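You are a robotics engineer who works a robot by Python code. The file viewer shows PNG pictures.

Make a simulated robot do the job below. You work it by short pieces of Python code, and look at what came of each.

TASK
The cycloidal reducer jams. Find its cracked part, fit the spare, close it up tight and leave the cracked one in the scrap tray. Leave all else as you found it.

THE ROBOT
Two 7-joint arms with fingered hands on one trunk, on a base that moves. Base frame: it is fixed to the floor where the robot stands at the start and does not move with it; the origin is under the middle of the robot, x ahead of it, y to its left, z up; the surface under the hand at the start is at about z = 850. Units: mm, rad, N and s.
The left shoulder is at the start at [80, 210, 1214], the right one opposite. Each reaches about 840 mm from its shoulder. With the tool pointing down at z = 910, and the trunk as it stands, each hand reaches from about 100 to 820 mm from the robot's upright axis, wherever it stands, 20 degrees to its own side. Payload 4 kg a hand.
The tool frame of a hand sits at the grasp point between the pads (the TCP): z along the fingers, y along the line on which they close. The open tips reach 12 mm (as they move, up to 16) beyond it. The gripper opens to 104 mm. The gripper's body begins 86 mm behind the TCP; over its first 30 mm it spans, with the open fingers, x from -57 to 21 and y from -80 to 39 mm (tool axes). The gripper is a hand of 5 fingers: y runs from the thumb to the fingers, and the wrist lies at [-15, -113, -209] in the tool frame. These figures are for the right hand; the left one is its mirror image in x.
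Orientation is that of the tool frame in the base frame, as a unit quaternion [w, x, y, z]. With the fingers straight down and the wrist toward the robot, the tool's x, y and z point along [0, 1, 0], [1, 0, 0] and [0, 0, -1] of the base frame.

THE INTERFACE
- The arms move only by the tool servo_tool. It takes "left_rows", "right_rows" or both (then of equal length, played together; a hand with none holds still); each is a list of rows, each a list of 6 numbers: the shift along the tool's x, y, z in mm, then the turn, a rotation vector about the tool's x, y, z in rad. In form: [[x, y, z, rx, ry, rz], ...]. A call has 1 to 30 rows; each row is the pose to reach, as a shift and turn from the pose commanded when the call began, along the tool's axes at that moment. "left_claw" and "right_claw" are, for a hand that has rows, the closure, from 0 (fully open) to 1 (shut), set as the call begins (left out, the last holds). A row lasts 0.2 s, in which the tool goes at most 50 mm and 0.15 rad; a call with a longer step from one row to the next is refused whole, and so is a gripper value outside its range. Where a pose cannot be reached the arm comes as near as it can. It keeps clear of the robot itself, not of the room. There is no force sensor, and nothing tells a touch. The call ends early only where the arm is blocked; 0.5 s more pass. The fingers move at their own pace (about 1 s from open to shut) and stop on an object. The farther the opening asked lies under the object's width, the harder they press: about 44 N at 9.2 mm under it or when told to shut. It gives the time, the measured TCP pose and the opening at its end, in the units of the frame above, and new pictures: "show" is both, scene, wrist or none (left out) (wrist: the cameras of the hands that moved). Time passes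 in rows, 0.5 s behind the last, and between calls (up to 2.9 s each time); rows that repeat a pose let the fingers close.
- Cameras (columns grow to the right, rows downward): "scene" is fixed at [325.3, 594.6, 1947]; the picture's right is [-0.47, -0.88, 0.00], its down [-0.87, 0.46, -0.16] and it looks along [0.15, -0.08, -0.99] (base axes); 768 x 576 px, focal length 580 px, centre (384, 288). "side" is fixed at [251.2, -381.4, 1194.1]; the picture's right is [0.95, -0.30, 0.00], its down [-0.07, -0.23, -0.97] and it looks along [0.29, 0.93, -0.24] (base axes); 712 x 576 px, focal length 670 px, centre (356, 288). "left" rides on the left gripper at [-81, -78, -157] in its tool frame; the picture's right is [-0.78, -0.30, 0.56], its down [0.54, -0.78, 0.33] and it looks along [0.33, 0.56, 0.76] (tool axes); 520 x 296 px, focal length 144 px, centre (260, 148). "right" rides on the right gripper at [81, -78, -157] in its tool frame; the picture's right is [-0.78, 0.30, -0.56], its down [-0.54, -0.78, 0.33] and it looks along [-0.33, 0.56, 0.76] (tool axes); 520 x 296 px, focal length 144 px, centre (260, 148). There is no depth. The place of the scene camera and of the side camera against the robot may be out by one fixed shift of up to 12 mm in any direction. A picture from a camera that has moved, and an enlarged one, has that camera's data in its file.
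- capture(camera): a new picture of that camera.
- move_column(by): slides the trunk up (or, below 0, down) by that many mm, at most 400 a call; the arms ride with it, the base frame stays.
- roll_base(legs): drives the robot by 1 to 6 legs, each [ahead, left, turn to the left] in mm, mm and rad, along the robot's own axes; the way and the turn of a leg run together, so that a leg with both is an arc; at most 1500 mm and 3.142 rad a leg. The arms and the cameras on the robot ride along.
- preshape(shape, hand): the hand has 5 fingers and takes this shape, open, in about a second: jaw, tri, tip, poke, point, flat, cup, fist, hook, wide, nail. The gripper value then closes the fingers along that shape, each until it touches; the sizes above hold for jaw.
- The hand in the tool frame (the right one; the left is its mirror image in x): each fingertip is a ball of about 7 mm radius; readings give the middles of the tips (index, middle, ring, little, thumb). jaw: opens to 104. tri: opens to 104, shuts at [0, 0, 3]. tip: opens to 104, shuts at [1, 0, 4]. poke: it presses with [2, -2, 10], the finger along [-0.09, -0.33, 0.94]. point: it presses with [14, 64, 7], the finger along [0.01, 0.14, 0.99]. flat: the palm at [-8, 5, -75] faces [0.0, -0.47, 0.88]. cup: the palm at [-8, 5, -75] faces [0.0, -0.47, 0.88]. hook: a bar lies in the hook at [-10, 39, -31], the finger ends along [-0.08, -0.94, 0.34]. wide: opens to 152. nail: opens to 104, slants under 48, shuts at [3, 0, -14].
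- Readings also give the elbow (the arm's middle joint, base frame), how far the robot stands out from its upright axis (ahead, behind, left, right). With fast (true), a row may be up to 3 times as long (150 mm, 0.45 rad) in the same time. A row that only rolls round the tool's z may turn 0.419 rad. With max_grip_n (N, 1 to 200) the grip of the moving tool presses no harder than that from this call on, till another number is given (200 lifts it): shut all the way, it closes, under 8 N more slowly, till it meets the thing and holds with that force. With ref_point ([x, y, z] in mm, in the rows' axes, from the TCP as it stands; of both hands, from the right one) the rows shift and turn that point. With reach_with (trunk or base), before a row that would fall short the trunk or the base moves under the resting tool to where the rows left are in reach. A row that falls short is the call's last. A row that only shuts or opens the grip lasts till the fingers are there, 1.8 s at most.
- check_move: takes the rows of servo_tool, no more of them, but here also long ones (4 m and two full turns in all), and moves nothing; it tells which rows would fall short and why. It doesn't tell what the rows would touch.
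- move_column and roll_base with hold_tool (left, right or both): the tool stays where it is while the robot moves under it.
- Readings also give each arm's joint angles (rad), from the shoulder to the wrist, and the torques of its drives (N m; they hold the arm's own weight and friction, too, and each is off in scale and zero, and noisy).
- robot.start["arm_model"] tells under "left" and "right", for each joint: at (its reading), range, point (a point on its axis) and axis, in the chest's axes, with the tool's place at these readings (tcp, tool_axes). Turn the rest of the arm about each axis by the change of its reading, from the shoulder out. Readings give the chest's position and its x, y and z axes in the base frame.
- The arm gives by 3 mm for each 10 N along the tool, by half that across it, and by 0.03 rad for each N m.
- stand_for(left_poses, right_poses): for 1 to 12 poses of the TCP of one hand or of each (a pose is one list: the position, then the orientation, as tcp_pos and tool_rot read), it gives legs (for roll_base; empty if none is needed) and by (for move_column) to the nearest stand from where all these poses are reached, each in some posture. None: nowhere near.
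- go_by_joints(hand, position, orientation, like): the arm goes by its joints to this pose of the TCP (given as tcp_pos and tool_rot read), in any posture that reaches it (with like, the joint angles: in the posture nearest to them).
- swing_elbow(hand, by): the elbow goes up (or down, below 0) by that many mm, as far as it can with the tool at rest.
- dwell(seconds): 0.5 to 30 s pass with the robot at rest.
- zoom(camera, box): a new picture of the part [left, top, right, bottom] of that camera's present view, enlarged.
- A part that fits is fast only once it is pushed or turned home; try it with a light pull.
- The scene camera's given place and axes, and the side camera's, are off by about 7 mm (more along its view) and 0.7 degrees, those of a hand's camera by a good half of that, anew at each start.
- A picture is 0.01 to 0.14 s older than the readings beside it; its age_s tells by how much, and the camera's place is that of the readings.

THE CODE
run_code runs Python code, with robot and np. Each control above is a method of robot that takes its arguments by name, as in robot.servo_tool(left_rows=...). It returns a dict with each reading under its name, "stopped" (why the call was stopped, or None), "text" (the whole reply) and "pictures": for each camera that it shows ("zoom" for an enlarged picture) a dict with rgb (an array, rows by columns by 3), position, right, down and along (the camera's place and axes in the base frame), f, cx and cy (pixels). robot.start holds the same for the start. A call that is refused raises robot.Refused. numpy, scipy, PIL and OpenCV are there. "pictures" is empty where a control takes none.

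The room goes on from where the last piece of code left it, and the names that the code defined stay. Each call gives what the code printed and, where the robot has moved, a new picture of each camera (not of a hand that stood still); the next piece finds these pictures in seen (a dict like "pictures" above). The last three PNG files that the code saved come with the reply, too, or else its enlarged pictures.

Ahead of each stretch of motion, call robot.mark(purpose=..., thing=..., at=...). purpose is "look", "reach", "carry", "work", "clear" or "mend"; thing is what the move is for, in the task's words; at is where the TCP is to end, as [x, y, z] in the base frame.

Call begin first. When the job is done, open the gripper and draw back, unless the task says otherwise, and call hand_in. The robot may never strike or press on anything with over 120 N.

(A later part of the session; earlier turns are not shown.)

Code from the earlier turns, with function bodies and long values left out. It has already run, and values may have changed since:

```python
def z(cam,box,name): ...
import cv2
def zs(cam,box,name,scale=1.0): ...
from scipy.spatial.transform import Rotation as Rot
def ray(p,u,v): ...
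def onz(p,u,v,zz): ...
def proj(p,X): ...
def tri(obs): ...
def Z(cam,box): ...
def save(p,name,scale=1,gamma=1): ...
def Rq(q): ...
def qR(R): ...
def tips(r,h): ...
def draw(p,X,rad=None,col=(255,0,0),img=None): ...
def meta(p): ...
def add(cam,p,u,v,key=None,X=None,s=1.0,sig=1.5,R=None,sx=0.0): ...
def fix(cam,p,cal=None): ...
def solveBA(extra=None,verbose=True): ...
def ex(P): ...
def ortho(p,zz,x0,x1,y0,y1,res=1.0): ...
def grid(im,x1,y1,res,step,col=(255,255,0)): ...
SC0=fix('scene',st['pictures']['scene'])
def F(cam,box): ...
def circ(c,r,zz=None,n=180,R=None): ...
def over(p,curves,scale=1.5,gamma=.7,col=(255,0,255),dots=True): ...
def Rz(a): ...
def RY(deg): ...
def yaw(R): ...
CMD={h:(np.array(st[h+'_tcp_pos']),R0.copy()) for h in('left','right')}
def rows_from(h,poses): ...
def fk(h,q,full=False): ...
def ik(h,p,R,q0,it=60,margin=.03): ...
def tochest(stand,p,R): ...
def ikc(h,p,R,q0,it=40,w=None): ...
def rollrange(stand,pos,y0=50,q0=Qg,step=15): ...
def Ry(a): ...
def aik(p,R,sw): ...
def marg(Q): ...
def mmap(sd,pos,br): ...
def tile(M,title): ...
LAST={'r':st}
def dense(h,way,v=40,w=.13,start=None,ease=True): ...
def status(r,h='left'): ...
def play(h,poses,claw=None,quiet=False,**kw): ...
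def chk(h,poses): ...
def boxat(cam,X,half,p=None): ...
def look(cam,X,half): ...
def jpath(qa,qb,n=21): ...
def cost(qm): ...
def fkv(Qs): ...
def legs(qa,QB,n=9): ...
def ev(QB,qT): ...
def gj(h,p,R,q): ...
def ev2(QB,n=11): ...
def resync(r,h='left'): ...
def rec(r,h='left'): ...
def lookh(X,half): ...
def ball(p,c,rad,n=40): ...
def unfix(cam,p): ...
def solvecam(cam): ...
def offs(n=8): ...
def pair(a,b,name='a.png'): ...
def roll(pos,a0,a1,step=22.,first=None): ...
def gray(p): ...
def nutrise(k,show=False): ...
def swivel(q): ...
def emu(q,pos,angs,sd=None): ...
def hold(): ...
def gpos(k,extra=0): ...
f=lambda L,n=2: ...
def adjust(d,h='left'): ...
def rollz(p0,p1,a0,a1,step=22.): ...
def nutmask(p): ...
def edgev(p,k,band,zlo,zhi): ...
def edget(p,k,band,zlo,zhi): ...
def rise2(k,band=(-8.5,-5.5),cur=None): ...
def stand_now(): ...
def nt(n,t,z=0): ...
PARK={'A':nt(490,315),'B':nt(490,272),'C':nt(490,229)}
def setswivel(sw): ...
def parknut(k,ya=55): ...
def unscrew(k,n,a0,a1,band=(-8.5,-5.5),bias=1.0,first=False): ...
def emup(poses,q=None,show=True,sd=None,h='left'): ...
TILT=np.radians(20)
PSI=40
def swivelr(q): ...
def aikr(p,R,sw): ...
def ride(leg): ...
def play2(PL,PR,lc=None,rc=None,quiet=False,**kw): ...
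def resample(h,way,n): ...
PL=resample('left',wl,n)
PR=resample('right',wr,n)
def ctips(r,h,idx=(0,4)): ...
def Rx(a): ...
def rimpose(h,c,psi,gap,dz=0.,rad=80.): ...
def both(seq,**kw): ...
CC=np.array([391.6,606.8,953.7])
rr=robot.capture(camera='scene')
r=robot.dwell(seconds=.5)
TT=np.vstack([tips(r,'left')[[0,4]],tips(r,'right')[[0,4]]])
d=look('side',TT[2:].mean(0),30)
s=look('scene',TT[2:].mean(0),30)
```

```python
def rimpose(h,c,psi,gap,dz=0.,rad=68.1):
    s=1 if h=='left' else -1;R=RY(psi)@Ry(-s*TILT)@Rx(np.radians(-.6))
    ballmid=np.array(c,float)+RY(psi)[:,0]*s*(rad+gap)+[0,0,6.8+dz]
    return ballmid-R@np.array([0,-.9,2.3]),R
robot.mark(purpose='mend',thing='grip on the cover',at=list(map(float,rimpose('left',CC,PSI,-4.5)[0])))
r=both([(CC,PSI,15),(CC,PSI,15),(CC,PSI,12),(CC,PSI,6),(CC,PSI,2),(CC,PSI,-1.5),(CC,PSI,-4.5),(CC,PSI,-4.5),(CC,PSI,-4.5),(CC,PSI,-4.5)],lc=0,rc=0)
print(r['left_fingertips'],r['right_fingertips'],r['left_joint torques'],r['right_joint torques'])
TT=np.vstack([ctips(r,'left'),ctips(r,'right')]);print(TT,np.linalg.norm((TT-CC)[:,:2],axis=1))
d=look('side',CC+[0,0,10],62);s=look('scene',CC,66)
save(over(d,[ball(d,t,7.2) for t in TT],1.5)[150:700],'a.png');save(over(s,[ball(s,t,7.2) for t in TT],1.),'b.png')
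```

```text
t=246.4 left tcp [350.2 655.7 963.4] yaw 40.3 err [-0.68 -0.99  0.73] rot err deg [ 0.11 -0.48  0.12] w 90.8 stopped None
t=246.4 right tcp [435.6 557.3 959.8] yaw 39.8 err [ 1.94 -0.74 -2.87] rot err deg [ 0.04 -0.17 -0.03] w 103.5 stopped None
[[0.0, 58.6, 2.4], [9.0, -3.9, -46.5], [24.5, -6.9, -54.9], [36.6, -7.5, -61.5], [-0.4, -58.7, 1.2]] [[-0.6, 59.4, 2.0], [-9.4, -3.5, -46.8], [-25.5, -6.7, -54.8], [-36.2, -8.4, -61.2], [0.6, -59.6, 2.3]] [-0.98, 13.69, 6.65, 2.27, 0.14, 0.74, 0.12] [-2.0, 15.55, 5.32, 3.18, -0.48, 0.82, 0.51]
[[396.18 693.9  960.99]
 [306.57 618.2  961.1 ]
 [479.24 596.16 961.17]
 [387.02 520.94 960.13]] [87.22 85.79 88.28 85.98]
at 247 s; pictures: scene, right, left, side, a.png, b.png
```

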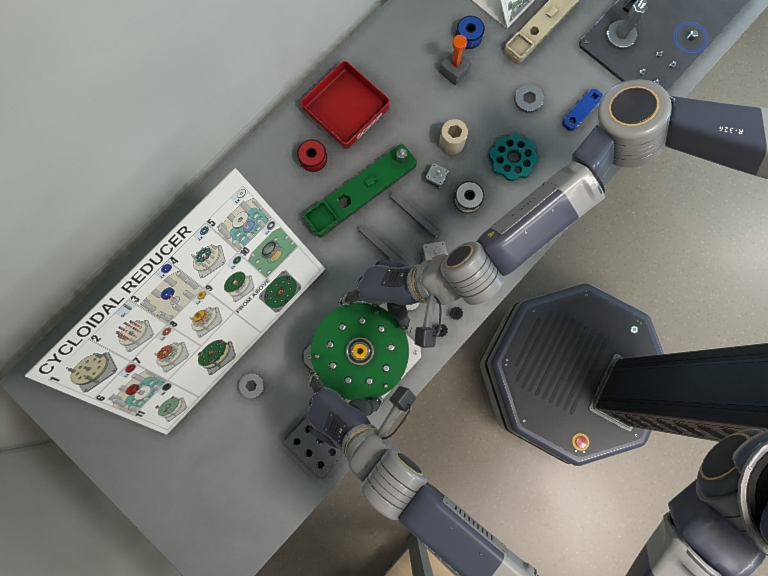

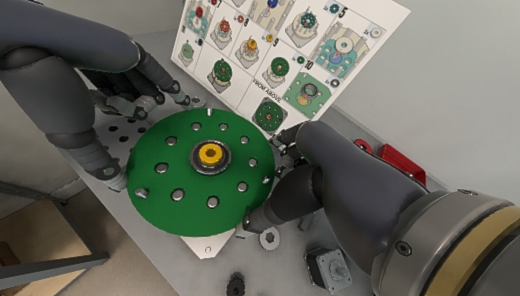

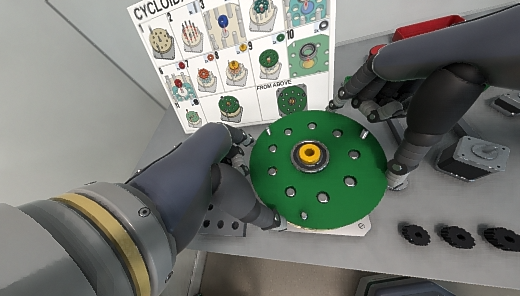

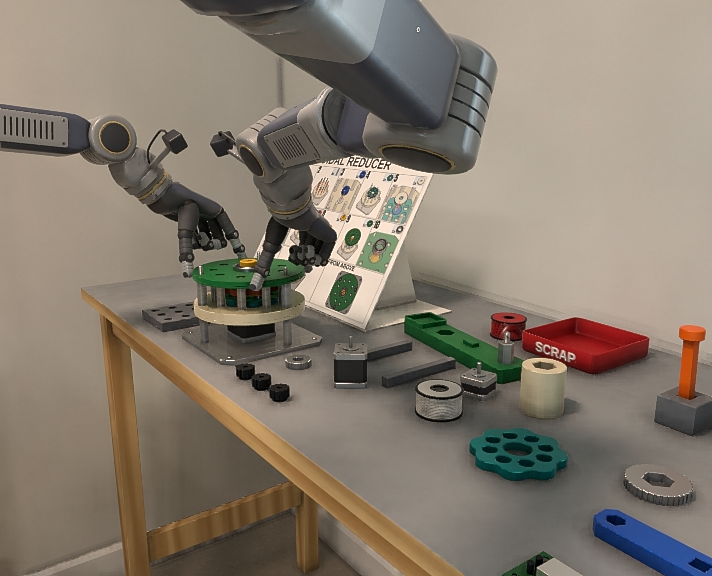

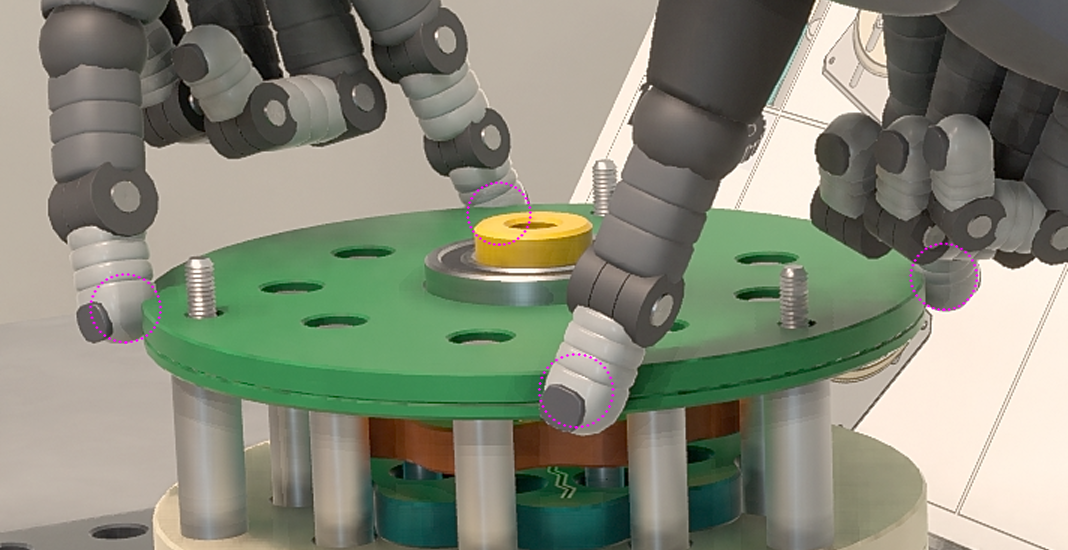

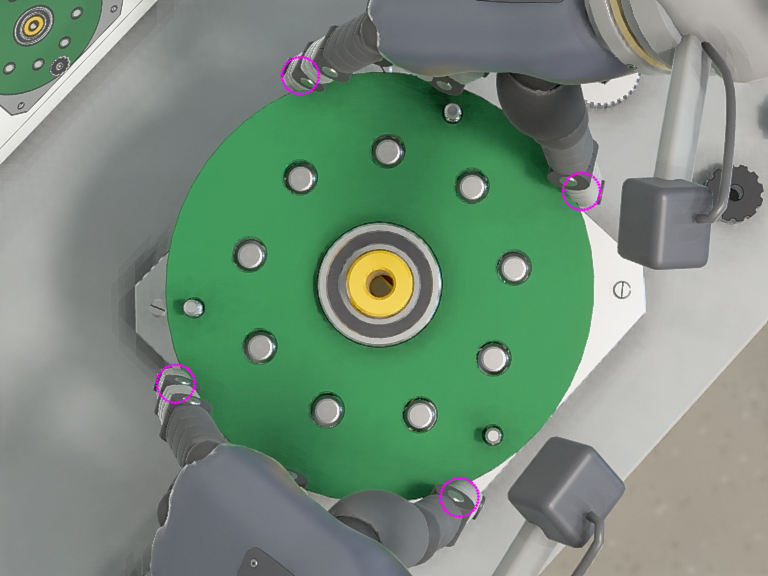

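```python
G=-5.5
robot.mark(purpose='carry',thing='cover with its bearing',at=list(map(float,rimpose('left',PARK['cover'],25,G)[0])))
r=both([(CC,PSI,G),(CC+[0,0,2],PSI,G),(CC+[0,0,5],PSI,G)])
print(r['left_fingertips'],r['right_fingertips'],r['left_joint torques'],r['right_joint torques'])
TT=np.vstack([ctips(r,'left'),ctips(r,'right')])
d=look('side',CC+[0,0,10],62)
save(over(d,[ball(d,t,7.2) for t in TT]+[circ(CC,82.3,968.7,240)],1.5)[100:650],'a.png')
```

```text
t=247.8 left tcp [351.2 655.3 968.5] yaw 40.1 err [-0.32 -0.62  0.83] rot err deg [-0.09 -0.16 -0.1 ] w 87.1 stopped None
t=247.8 right tcp [435.4 556.8 966.3] yaw 39.8 err [ 2.38 -2.   -1.37] rot err deg [ 0.04 -0.17 -0.03] w 88.5 stopped None
[[-0.6, 58.4, 1.1], [9.0, -3.9, -46.5], [24.5, -6.9, -54.9], [36.6, -7.5, -61.5], [-0.4, -55.5, 2.1]] [[0.3, 57.7, 2.1], [-9.4, -3.5, -46.8], [-25.5, -6.7, -54.8], [-36.2, -8.4, -61.2], [0.8, -58.8, 1.2]] [-0.73, 14.27, 6.46, 1.53, 0.15, 0.74, -0.03] [-1.89, 16.27, 5.45, 2.62, -0.37, 0.76, 0.41]
at 248 s; pictures: scene, right, left, side, a.png
```

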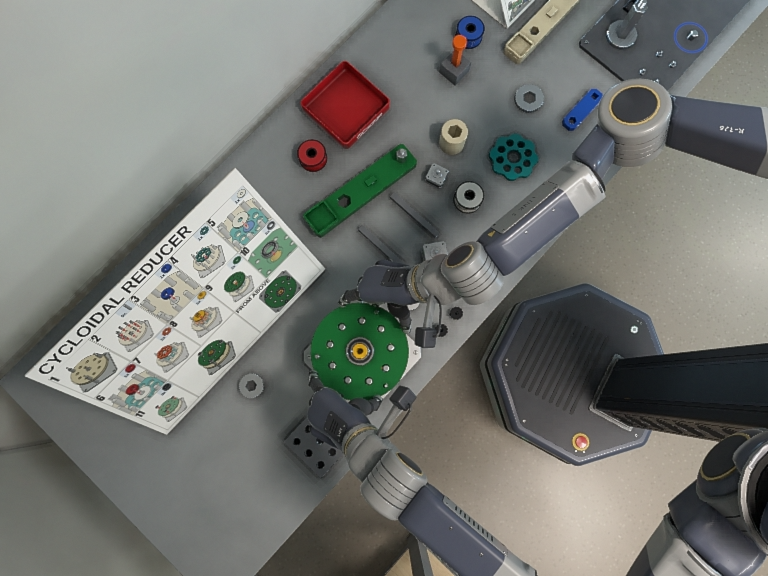

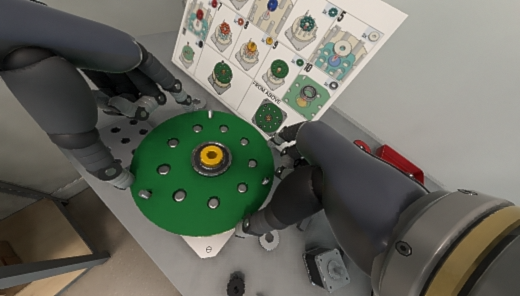

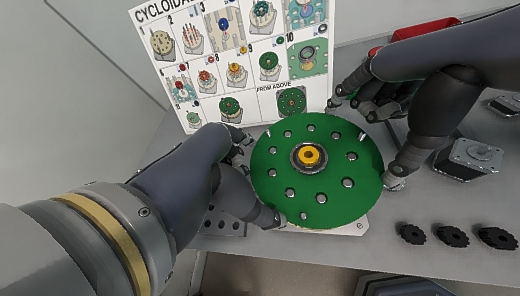

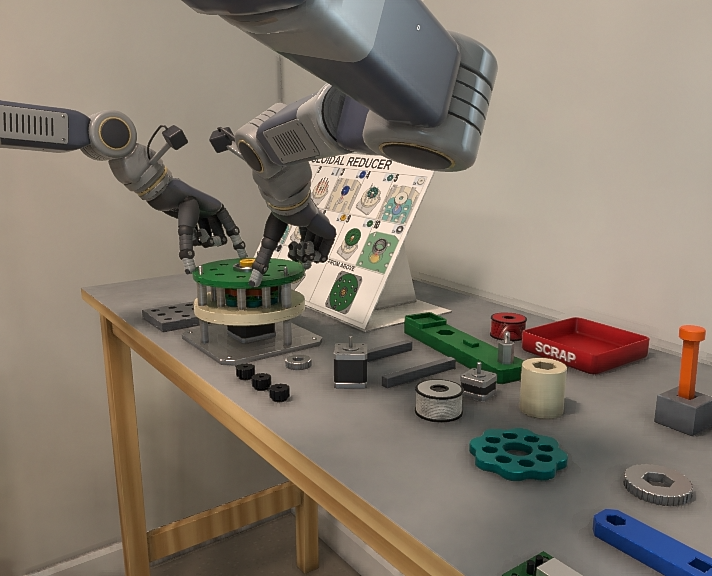

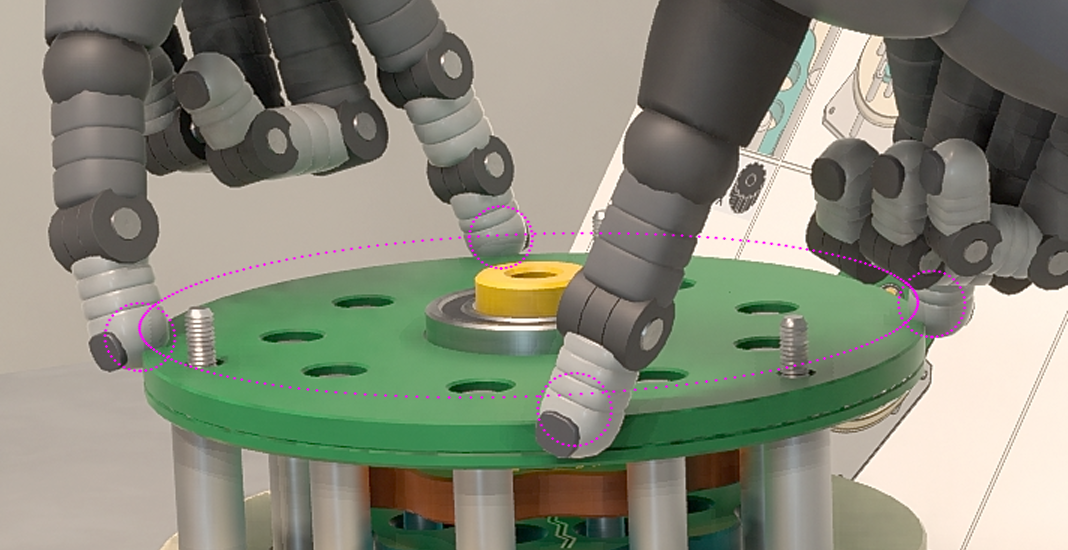

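```python
def force(r,r0,h):
    """force that the hand exerts, from the change of joint torques"""
    q=np.array(r[h+'_joint angles']);p,R,pt,ax=fk(h,q,True);J=np.cross(ax,p-pt)/1000
    dt=np.array(r[h+'_joint torques'])-np.array(r0[h+'_joint torques']);w=np.array([1,1,1,1,2,2,2.])
    Fc=np.linalg.lstsq(J*w[:,None],dt*w,rcond=None)[0];return Rz(np.radians(stand_now()[2]))@Fc
DZ=-1.5
robot.mark(purpose='mend',thing='grip on the cover',at=list(map(float,rimpose('left',CC,PSI,-11,DZ)[0])))
rb=both([(CC+[0,0,5],PSI,2),(CC+[0,0,1],PSI,4,DZ),(CC,PSI,3,DZ),(CC,PSI,1,DZ)],quiet=True)
print(rb['left_joint torques'],rb['right_joint torques'])
r=both([(CC,PSI,g,DZ) for g in(-3,-7,-10,-11,-11)])
def rimrep(r):
    u=RY(PSI)
    for h in('left','right'): print(h,'force lateral/along/up',force(r,rb,h)@np.c_[u[:,0],u[:,1],[0,0,1]],np.array(r[h+'_fingertips'])[[0,4]].ravel(),r[h+'_joint torques'])
rimrep(r)
TT=np.vstack([ctips(r,'left'),ctips(r,'right')])
d=look('side',CC+[0,0,10],62);s=look('scene',CC,66)
pair(over(d,[ball(d,t,7.2) for t in TT],1.3)[100:650],over(s,[ball(s,t,7.2) for t in TT],1.)[:,120:680])
```

```text
[0.16, 13.44, 5.71, 1.84, -0.05, 0.67, -0.01] [-1.68, 16.33, 5.3, 3.15, -0.38, 0.75, 0.35]
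t=250.9 left tcp [354.  653.9 960.6] yaw 40.3 err [-1.06  2.19 -0.57] rot err deg [ 0.1  -0.22  0.08] w 90.7 stopped None
t=250.9 right tcp [434.8 560.4 959.3] yaw 39.8 err [ 5.32 -2.62 -1.87] rot err deg [-0.22 -0.19  0.04] w 92.9 stopped None
left force lateral/along/up [-4.68  1.62 -0.56] [  0.1  59.6   1.4   0.3 -60.5   1.1] [-2.26, 11.93, 5.77, 3.19, 0.75, 1.0, 0.27]
right force lateral/along/up [ 4.93  2.16 -1.84] [  0.3  58.9   2.1  -0.8 -60.6   1.4] [-3.68, 16.11, 5.92, 3.68, -0.3, 1.49, 0.74]
at 251 s; pictures: scene, right, left, side, a.png
```

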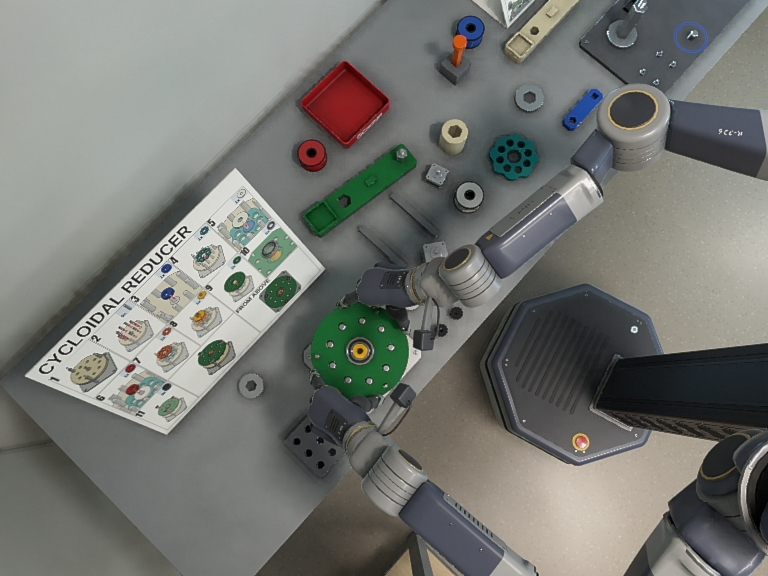

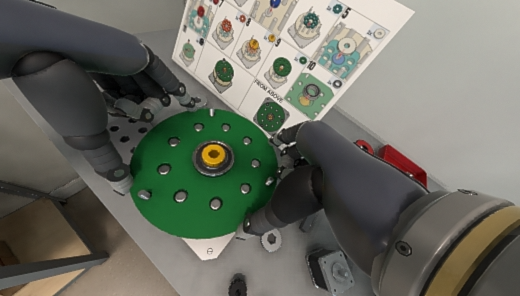

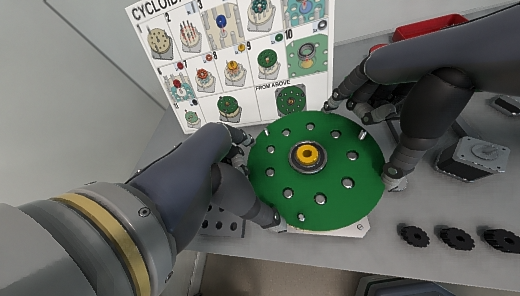

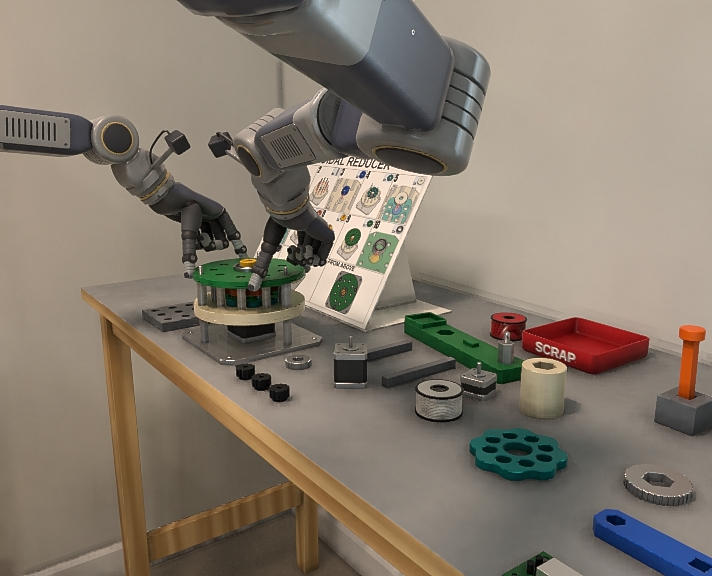

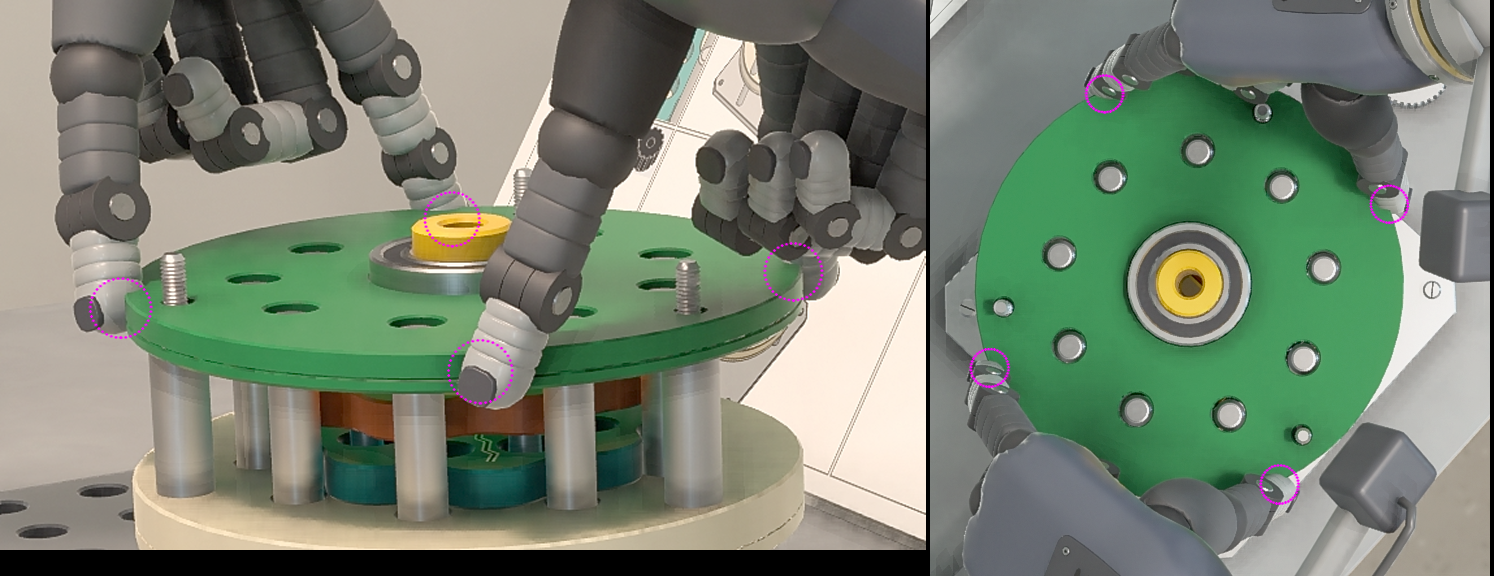

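```python
G=-17
robot.mark(purpose='carry',thing='cover with its bearing',at=list(map(float,rimpose('left',PARK['cover'],25,G)[0])))
r=both([(CC,PSI,-14,DZ),(CC,PSI,G,DZ),(CC+[0,0,1],PSI,G,DZ),(CC+[0,0,3.5],PSI,G,DZ),(CC+[0,0,6],PSI,G,DZ)])
rimrep(r)
d=look('side',CC+[0,0,10],62)
save(over(d,[circ(CC,82.3,969.7,240)],1.5)[100:650],'a.png')
```

```text
t=252.8 left tcp [358.  647.6 972.5] yaw 40.5 err [-0.92  0.49  5.33] rot err deg [ 0.35 -0.71  0.28] w 90.8 stopped None
t=252.8 right tcp [427.8 564.7 969.8] yaw 40.0 err [ 2.17 -2.91  2.63] rot err deg [ 0.32 -0.19  0.19] w 90.4 stopped None
left force lateral/along/up [-3.34  1.18 -5.64] [ -3.8  47.3   4.9  -4.3 -56.8   3.3] [-1.85, 11.72, 3.42, 1.82, 0.32, 0.21, -0.03]
right force lateral/along/up [ 3.02  1.76 -6.69] [  2.3  55.9   4.4   6.  -57.9   1.1] [-2.67, 13.14, 4.33, 2.36, 0.08, 0.62, 0.48]
at 253 s; pictures: scene, right, left, side, a.png
```

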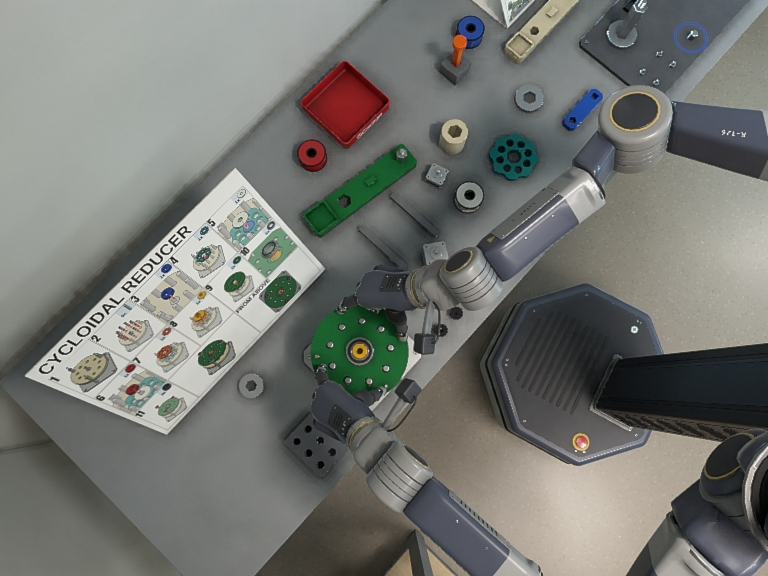

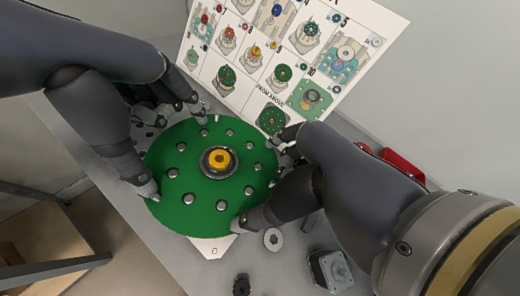

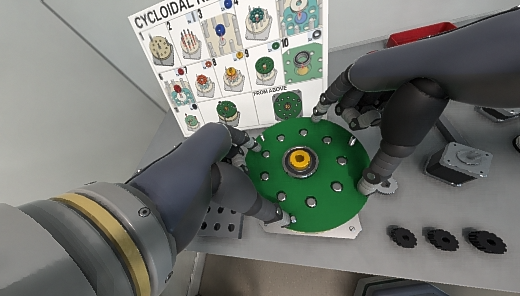

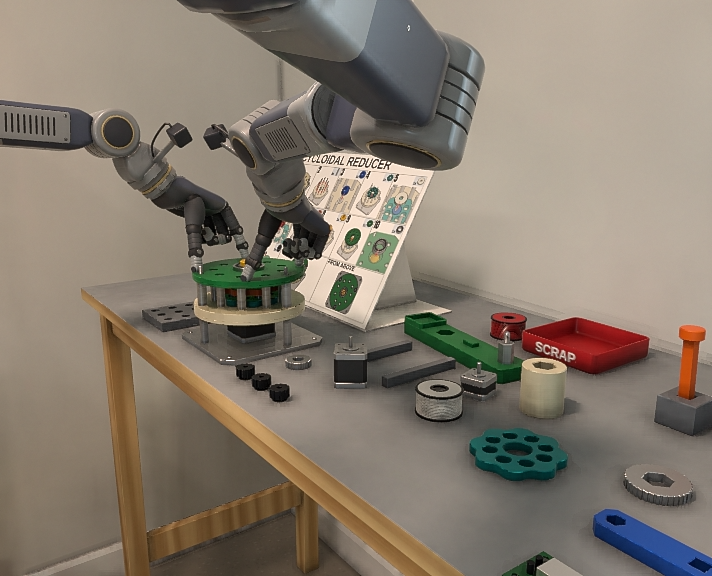

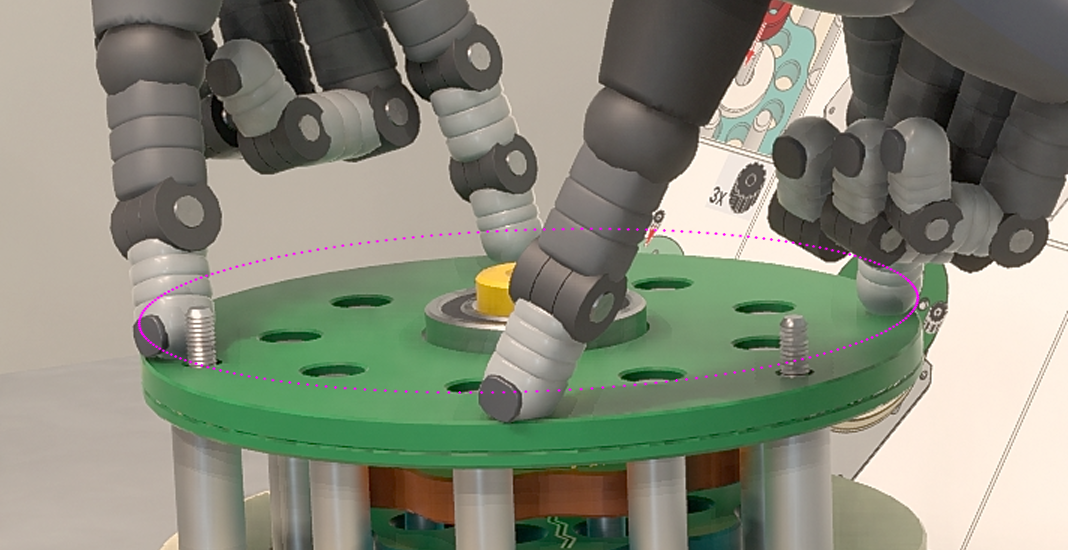

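```python
DZ=-4.5;G=-13
robot.mark(purpose='mend',thing='grip on the cover',at=list(map(float,rimpose('left',CC,PSI,G,DZ)[0])))
rb=both([(CC+[0,0,13],PSI,-14,-1.5),(CC+[0,0,12],PSI,-2,-1.5),(CC+[0,0,6],PSI,5,-1.5),(CC,PSI,5,DZ),(CC,PSI,3,DZ),(CC,PSI,1,DZ)])
print(np.array(rb['left_fingertips'])[[0,4]].ravel(),np.array(rb['right_fingertips'])[[0,4]].ravel())
r=both([(CC,PSI,g,DZ) for g in(-4,-8,-11,G)]);rimrep(r)
ims=[]
def shot():
    d=look('side',CC+[0,0,10],62);ims.append(over(d,[circ(CC,82.3,963.7,240)],1.4)[230:480])
shot()
for zz in(2.5,):
    r=both([(CC+[0,0,zz-1.2],PSI,G,DZ),(CC+[0,0,zz],PSI,G,DZ)]);rimrep(r);shot()
save(np.vstack(ims),'a.png')
```

```text
t=254.7 left tcp [346.9 660.9 957.2] yaw 40.5 err [-0.45 -0.   -0.97] rot err deg [-0.13 -0.35  0.33] w 92.7 stopped None
t=254.7 right tcp [438.5 552.5 957.4] yaw 39.8 err [ 1.3  -1.32 -0.77] rot err deg [ 0.19 -0.11 -0.04] w 101.0 stopped None
[  0.2  58.2   1.7  -0.2 -59.4   0.9] [ -0.2  55.5   3.1   0.4 -60.    1.9]
t=256.1 left tcp [352.6 654.  958. ] yaw 40.5 err [-3.75  3.82 -0.17] rot err deg [ 0.34 -0.19  0.26] w 90.1 stopped None
t=256.1 right tcp [436.5 560.5 955.5] yaw 39.3 err [ 8.3  -4.05 -2.67] rot err deg [-0.12 -0.32 -0.51] w 101.7 stopped None
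left force lateral/along/up [-8.55  1.87 -1.64] [  1.1  59.5   1.4   2.7 -60.9   0.6] [-4.27, 10.61, 5.44, 4.7, 1.41, 1.06, 0.31]
right force lateral/along/up [ 8.2  -1.84  0.25] [ -0.8  59.3   2.1  -3.9 -62.5   0.4] [-5.82, 16.08, 5.73, 5.87, 0.23, 2.37, 0.74]
t=257.2 left tcp [353.  656.2 960. ] yaw 40.5 err [-3.35  6.02 -0.67] rot err deg [ 0.44 -0.24  0.28] w 97.3 stopped None
t=257.2 right tcp [434.  560.5 957. ] yaw 39.9 err [ 5.8  -4.05 -3.67] rot err deg [-0.52 -0.3   0.06] w 91.9 stopped None
left force lateral/along/up [-11.49  -0.1   -1.6 ] [ -0.4  57.7   1.9  -0.4 -63.2   1.7] [-5.4, 9.46, 4.55, 6.19, 1.97, 0.88, 0.54]
right force lateral/along/up [10.94  1.25  2.22] [  0.6  60.5   0.9  -1.8 -61.1   1. ] [-6.02, 18.28, 7.31, 5.82, 0.08, 3.22, 1.05]
at 257 s; pictures: scene, right, left, side, a.png
```

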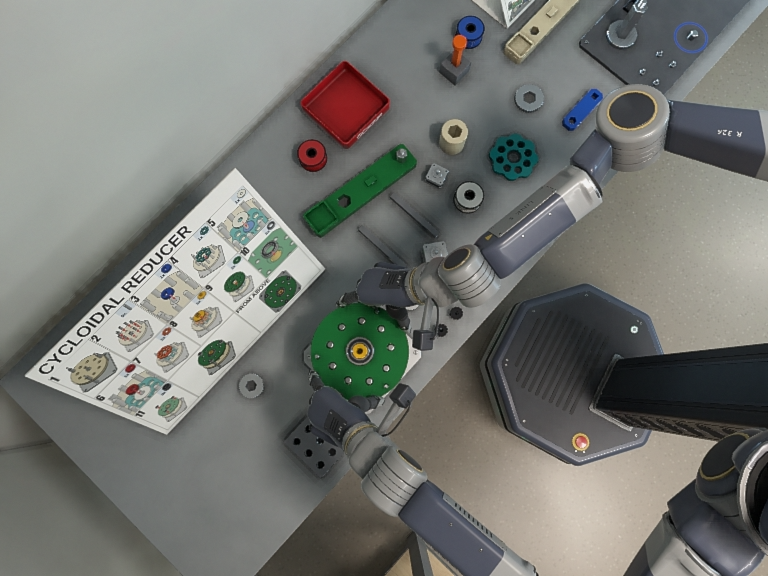

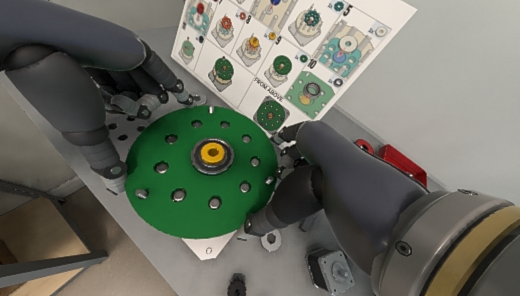

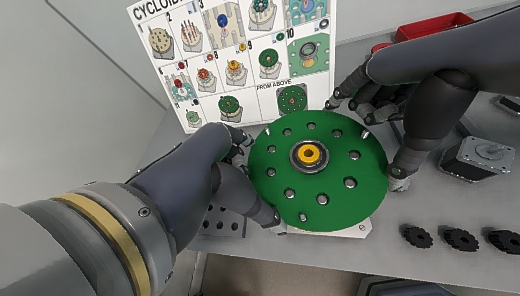

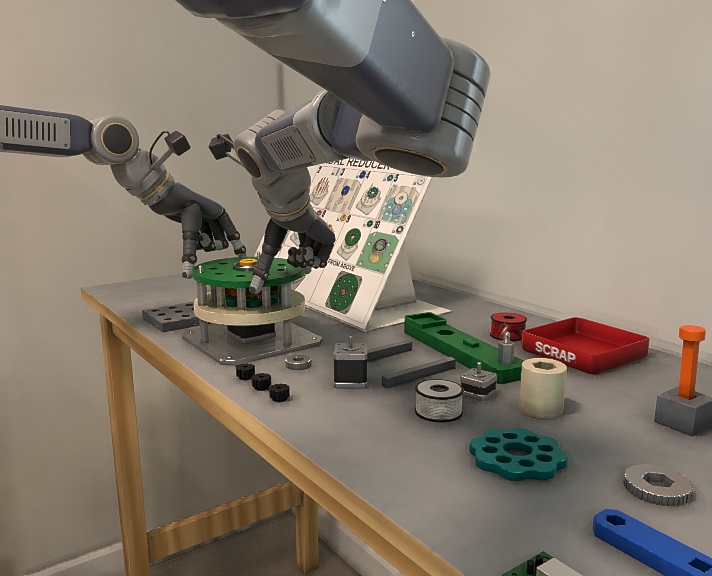

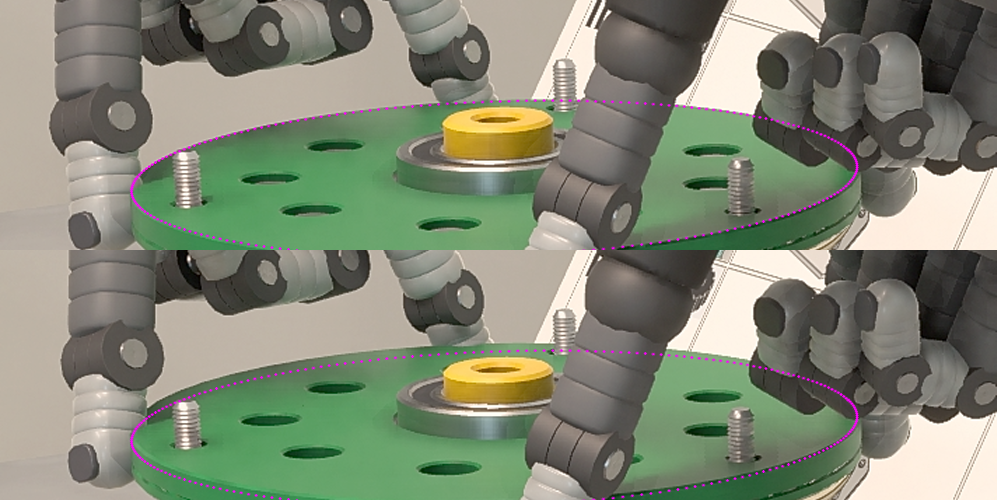

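```python
robot.mark(purpose='carry',thing='cover with its bearing',at=list(map(float,rimpose('left',PARK['cover'],22,G)[0])))
adjust([0,0,-1.5],'right')
r=both([(CC+[0,0,zz],PSI,G,DZ) for zz in(4.5,8,12,16)]);rimrep(r)
d=look('side',CC+[0,0,8],62);s=look('scene',CC,66)
pair(over(d,[circ(CC,82.3,963.7+16,240)],1.3)[60:636],over(s,[],1.)[:,120:680])
```

```text
t=258.8 left tcp [352.8 654.7 972.4] yaw 40.6 err [-3.55  4.52 -1.77] rot err deg [ 0.37 -0.08  0.36] w 95.7 stopped None
t=258.8 right tcp [433.9 561.9 972.2] yaw 39.8 err [ 5.7  -2.65 -1.97] rot err deg [-0.32 -0.39  0.02] w 89.8 stopped None
left force lateral/along/up [-10.03   0.01   0.31] [  0.5  56.6   3.2  -0.7 -58.2   2.5] [-5.42, 11.05, 5.62, 5.57, 1.86, 0.9, 0.54]
right force lateral/along/up [9.09 0.25 1.96] [  0.1  58.7   1.9  -0.4 -60.2  -0.3] [-5.91, 17.7, 7.12, 5.25, -0.1, 2.57, 1.03]
at 259 s; pictures: scene, right, left, side, a.png
```

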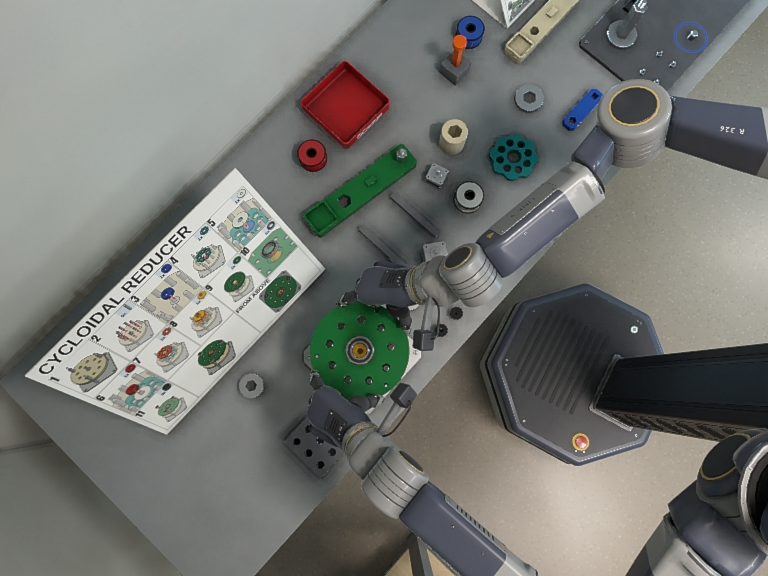

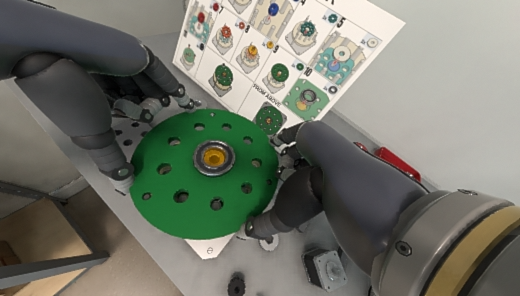

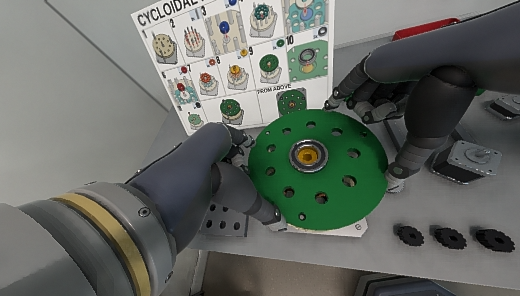

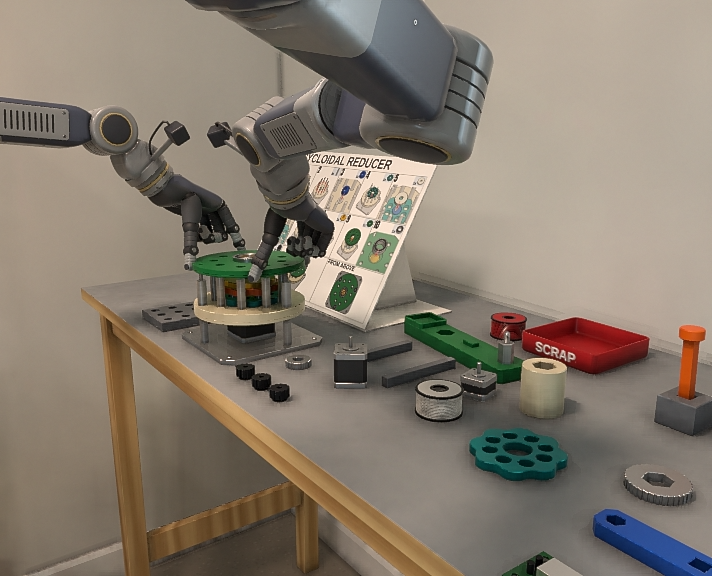

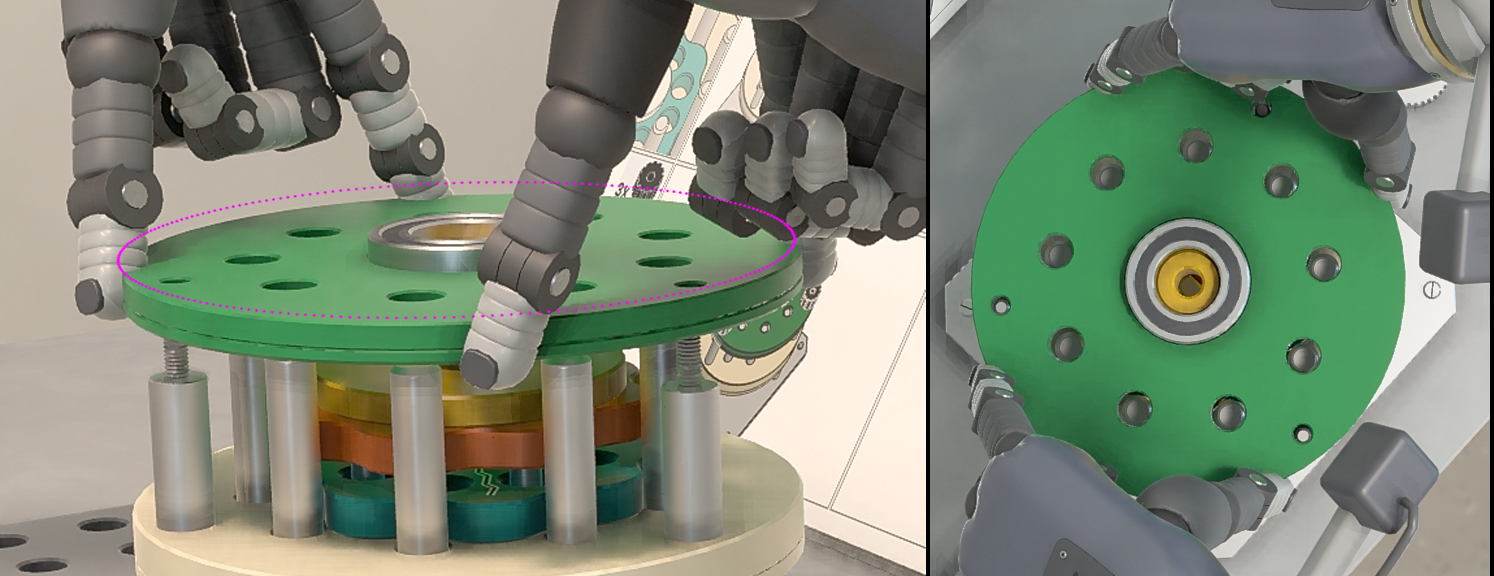

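```python
r=both([(CC+[0,0,zz],PSI,G,DZ) for zz in(20,26,34,42,46)]);rimrep(r)
d=look('side',CC+[0,0,30],62)
for tt in(20,80,140):
    ns=np.arange(420,460,.5);g=np.array([cv2.getRectSubPix(SC0['rgb'],(1,1),tuple(map(float,proj(SC0,nt(n,tt,850))-.5)))[0,0] for n in ns]).astype(float)
    c=g[:,0]-g[:,2];print(tt,ns[np.argmax(-np.gradient(c))])
PARK['cover']=nt(484,85,850);PSI2=21
def pairway(keys,n):
    """keys: list of (centre,psi,gap,dz); smooth, equal steps"""
    K=np.array([[*k[0],*k[1:]] for k in keys],float);L=np.r_[0,np.cumsum(np.linalg.norm(np.diff(K[:,:3],axis=0),axis=1)+np.abs(np.diff(K[:,3]))*.5+1e-6)]
    s=np.linspace(0,1,n+1)[1:];s=(s-np.sin(2*np.pi*s)/(2*np.pi)*.8)*L[-1]
    V=np.stack([np.interp(s,L,K[:,j]) for j in range(6)],1);return [(v[:3],v[3],v[4],v[5]) for v in V]
pk=PARK['cover'];dirn=(pk-CC)*[1,1,0];dirn/=np.linalg.norm(dirn)
seq=pairway([(CC+[0,0,46],PSI,G,DZ),(CC+dirn*170+[0,0,46],32,G,DZ),(pk-dirn*90+[0,0,115],25,G,DZ),(pk+[0,0,70],PSI2,G,DZ),(pk+[0,0,16],PSI2,G,DZ)],26)
for h in('left','right'): emup([rimpose(h,*a) for a in seq+[(pk,PSI2,G,DZ)]],h=h)
rr=robot.check_move(left_rows=rows_from('left',[rimpose('left',*a) for a in seq]),right_rows=rows_from('right',[rimpose('right',*a) for a in seq]));print(rr['text'][:600])
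save(over(d,[circ(CC,82.3,963.7+43,240)],1.3)[60:636],'a.png')
```

```text
t=262.6 left tcp [ 353.7  655.9 1003.7] yaw 40.7 err [-2.65  5.72 -0.47] rot err deg [ 0.26 -0.01  0.49] w 94.9 stopped None
t=262.6 right tcp [ 434.6  560.8 1003. ] yaw 39.0 err [ 6.4  -3.75 -1.17] rot err deg [-0.29 -0.33 -0.75] w 91.3 stopped None
left force lateral/along/up [-8.94  1.03 -0.48] [  0.5  53.1   3.9  -0.2 -59.7   1.3] [-4.25, 10.89, 5.69, 5.23, 1.55, 1.23, 0.37]
right force lateral/along/up [ 7.73 -2.95  3.11] [ -0.8  53.3   3.9  -2.5 -61.7  -1.8] [-6.15, 17.24, 6.87, 6.07, 0.28, 2.46, 0.63]
20 440.5
80 441.5
140 444.0
left rows 27 ok True min margin 0.50 (j3 row 26) min|q6| 0.80 end [ 0.99  0.64 -2.06  1.74  0.14 -0.8   1.19] sw 50 elbow [  16.  480. 1070.]
right rows 27 ok True min margin 0.12 (j3 row 26) min|q6| 0.95 end [ 1.18  0.93 -2.44  1.93 -0.2  -0.96  1.98] sw 0 elbow [ 461. -210. 1137.]
every row is in reach
left fingertips at the last pose, as now bent (base frame): [[463.0, 306.0, 868.0], [400.0, 309.0, 912.0], [390.0, 325.0, 914.0], [384.0, 337.0, 916.0], [357.0, 266.0, 868.0]]
right fingertips at the last pose, as now bent (base frame): [[502.0, 202.0, 867.0], [458.0, 158.0, 911.0], [461.0, 140.0, 913.0], [464.0, 128.0, 916.0], [396.0, 158.0, 870.0]]
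at 263 s; pictures: scene, right, left, side, a.png
```

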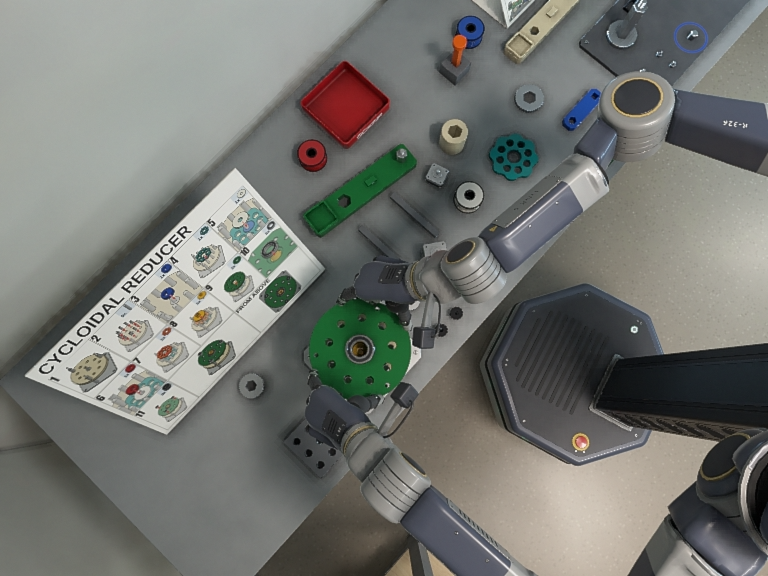

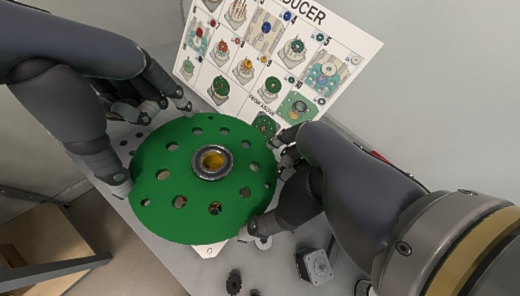

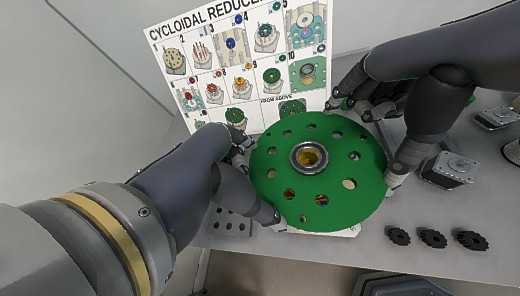

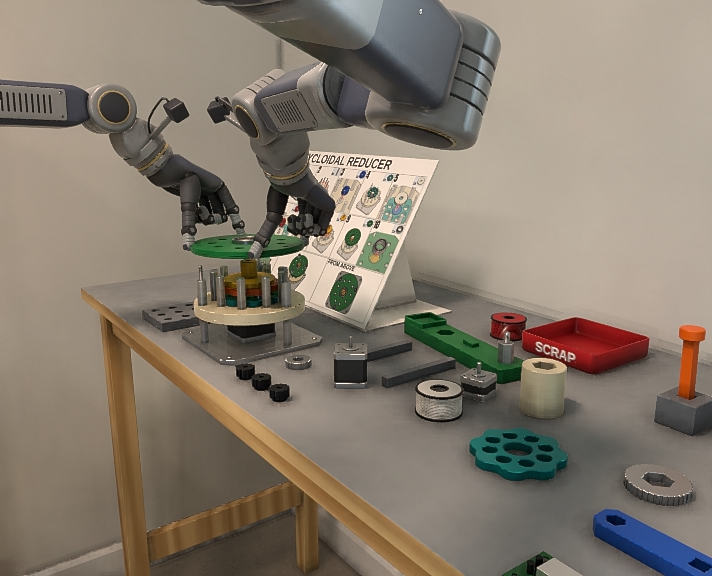

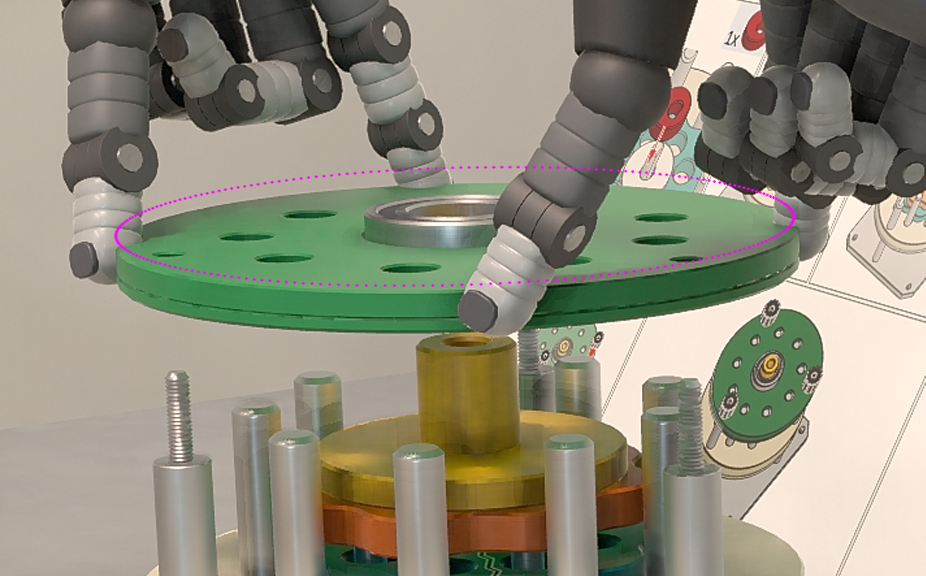

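```python
d0=look('side',CC+[0,0,30],62)
robot.mark(purpose='mend',thing='cover, creeping out of the grip',at=list(map(float,rimpose('left',CC+[0,0,8],PSI,G,DZ)[0])))
r=both([(CC+[0,0,zz],PSI,G,DZ) for zz in(36,28,22,16,11,8)]);rimrep(r)
d=look('side',CC+[0,0,30],62);s=look('scene',CC,66)
pair(np.vstack([over(d0,[],1.)[130:420],over(d,[circ(CC,82.3,963.7,240)],1.)[190:480]]),over(s,[],1.)[:,120:680])
```

```text
t=266.9 left tcp [353.8 655.8 966.7] yaw 40.7 err [-2.55  5.62  0.53] rot err deg [ 0.26 -0.01  0.49] w 95.2 stopped None
t=266.9 right tcp [436.4 561.8 965. ] yaw 39.0 err [ 8.2  -2.75 -1.17] rot err deg [-0.24 -0.48 -0.78] w 90.3 stopped None
left force lateral/along/up [-10.18   2.53  -1.7 ] [  0.7  54.    3.4   0.2 -58.9   2.3] [-5.27, 10.39, 5.44, 5.2, 1.68, 1.24, 0.31]
right force lateral/along/up [ 7.63 -3.06  0.72] [  1.4  53.    3.   -2.5 -61.7  -1.8] [-5.74, 15.64, 6.19, 6.16, 0.39, 2.34, 0.64]
at 267 s; pictures: scene, right, left, side, a.png
```

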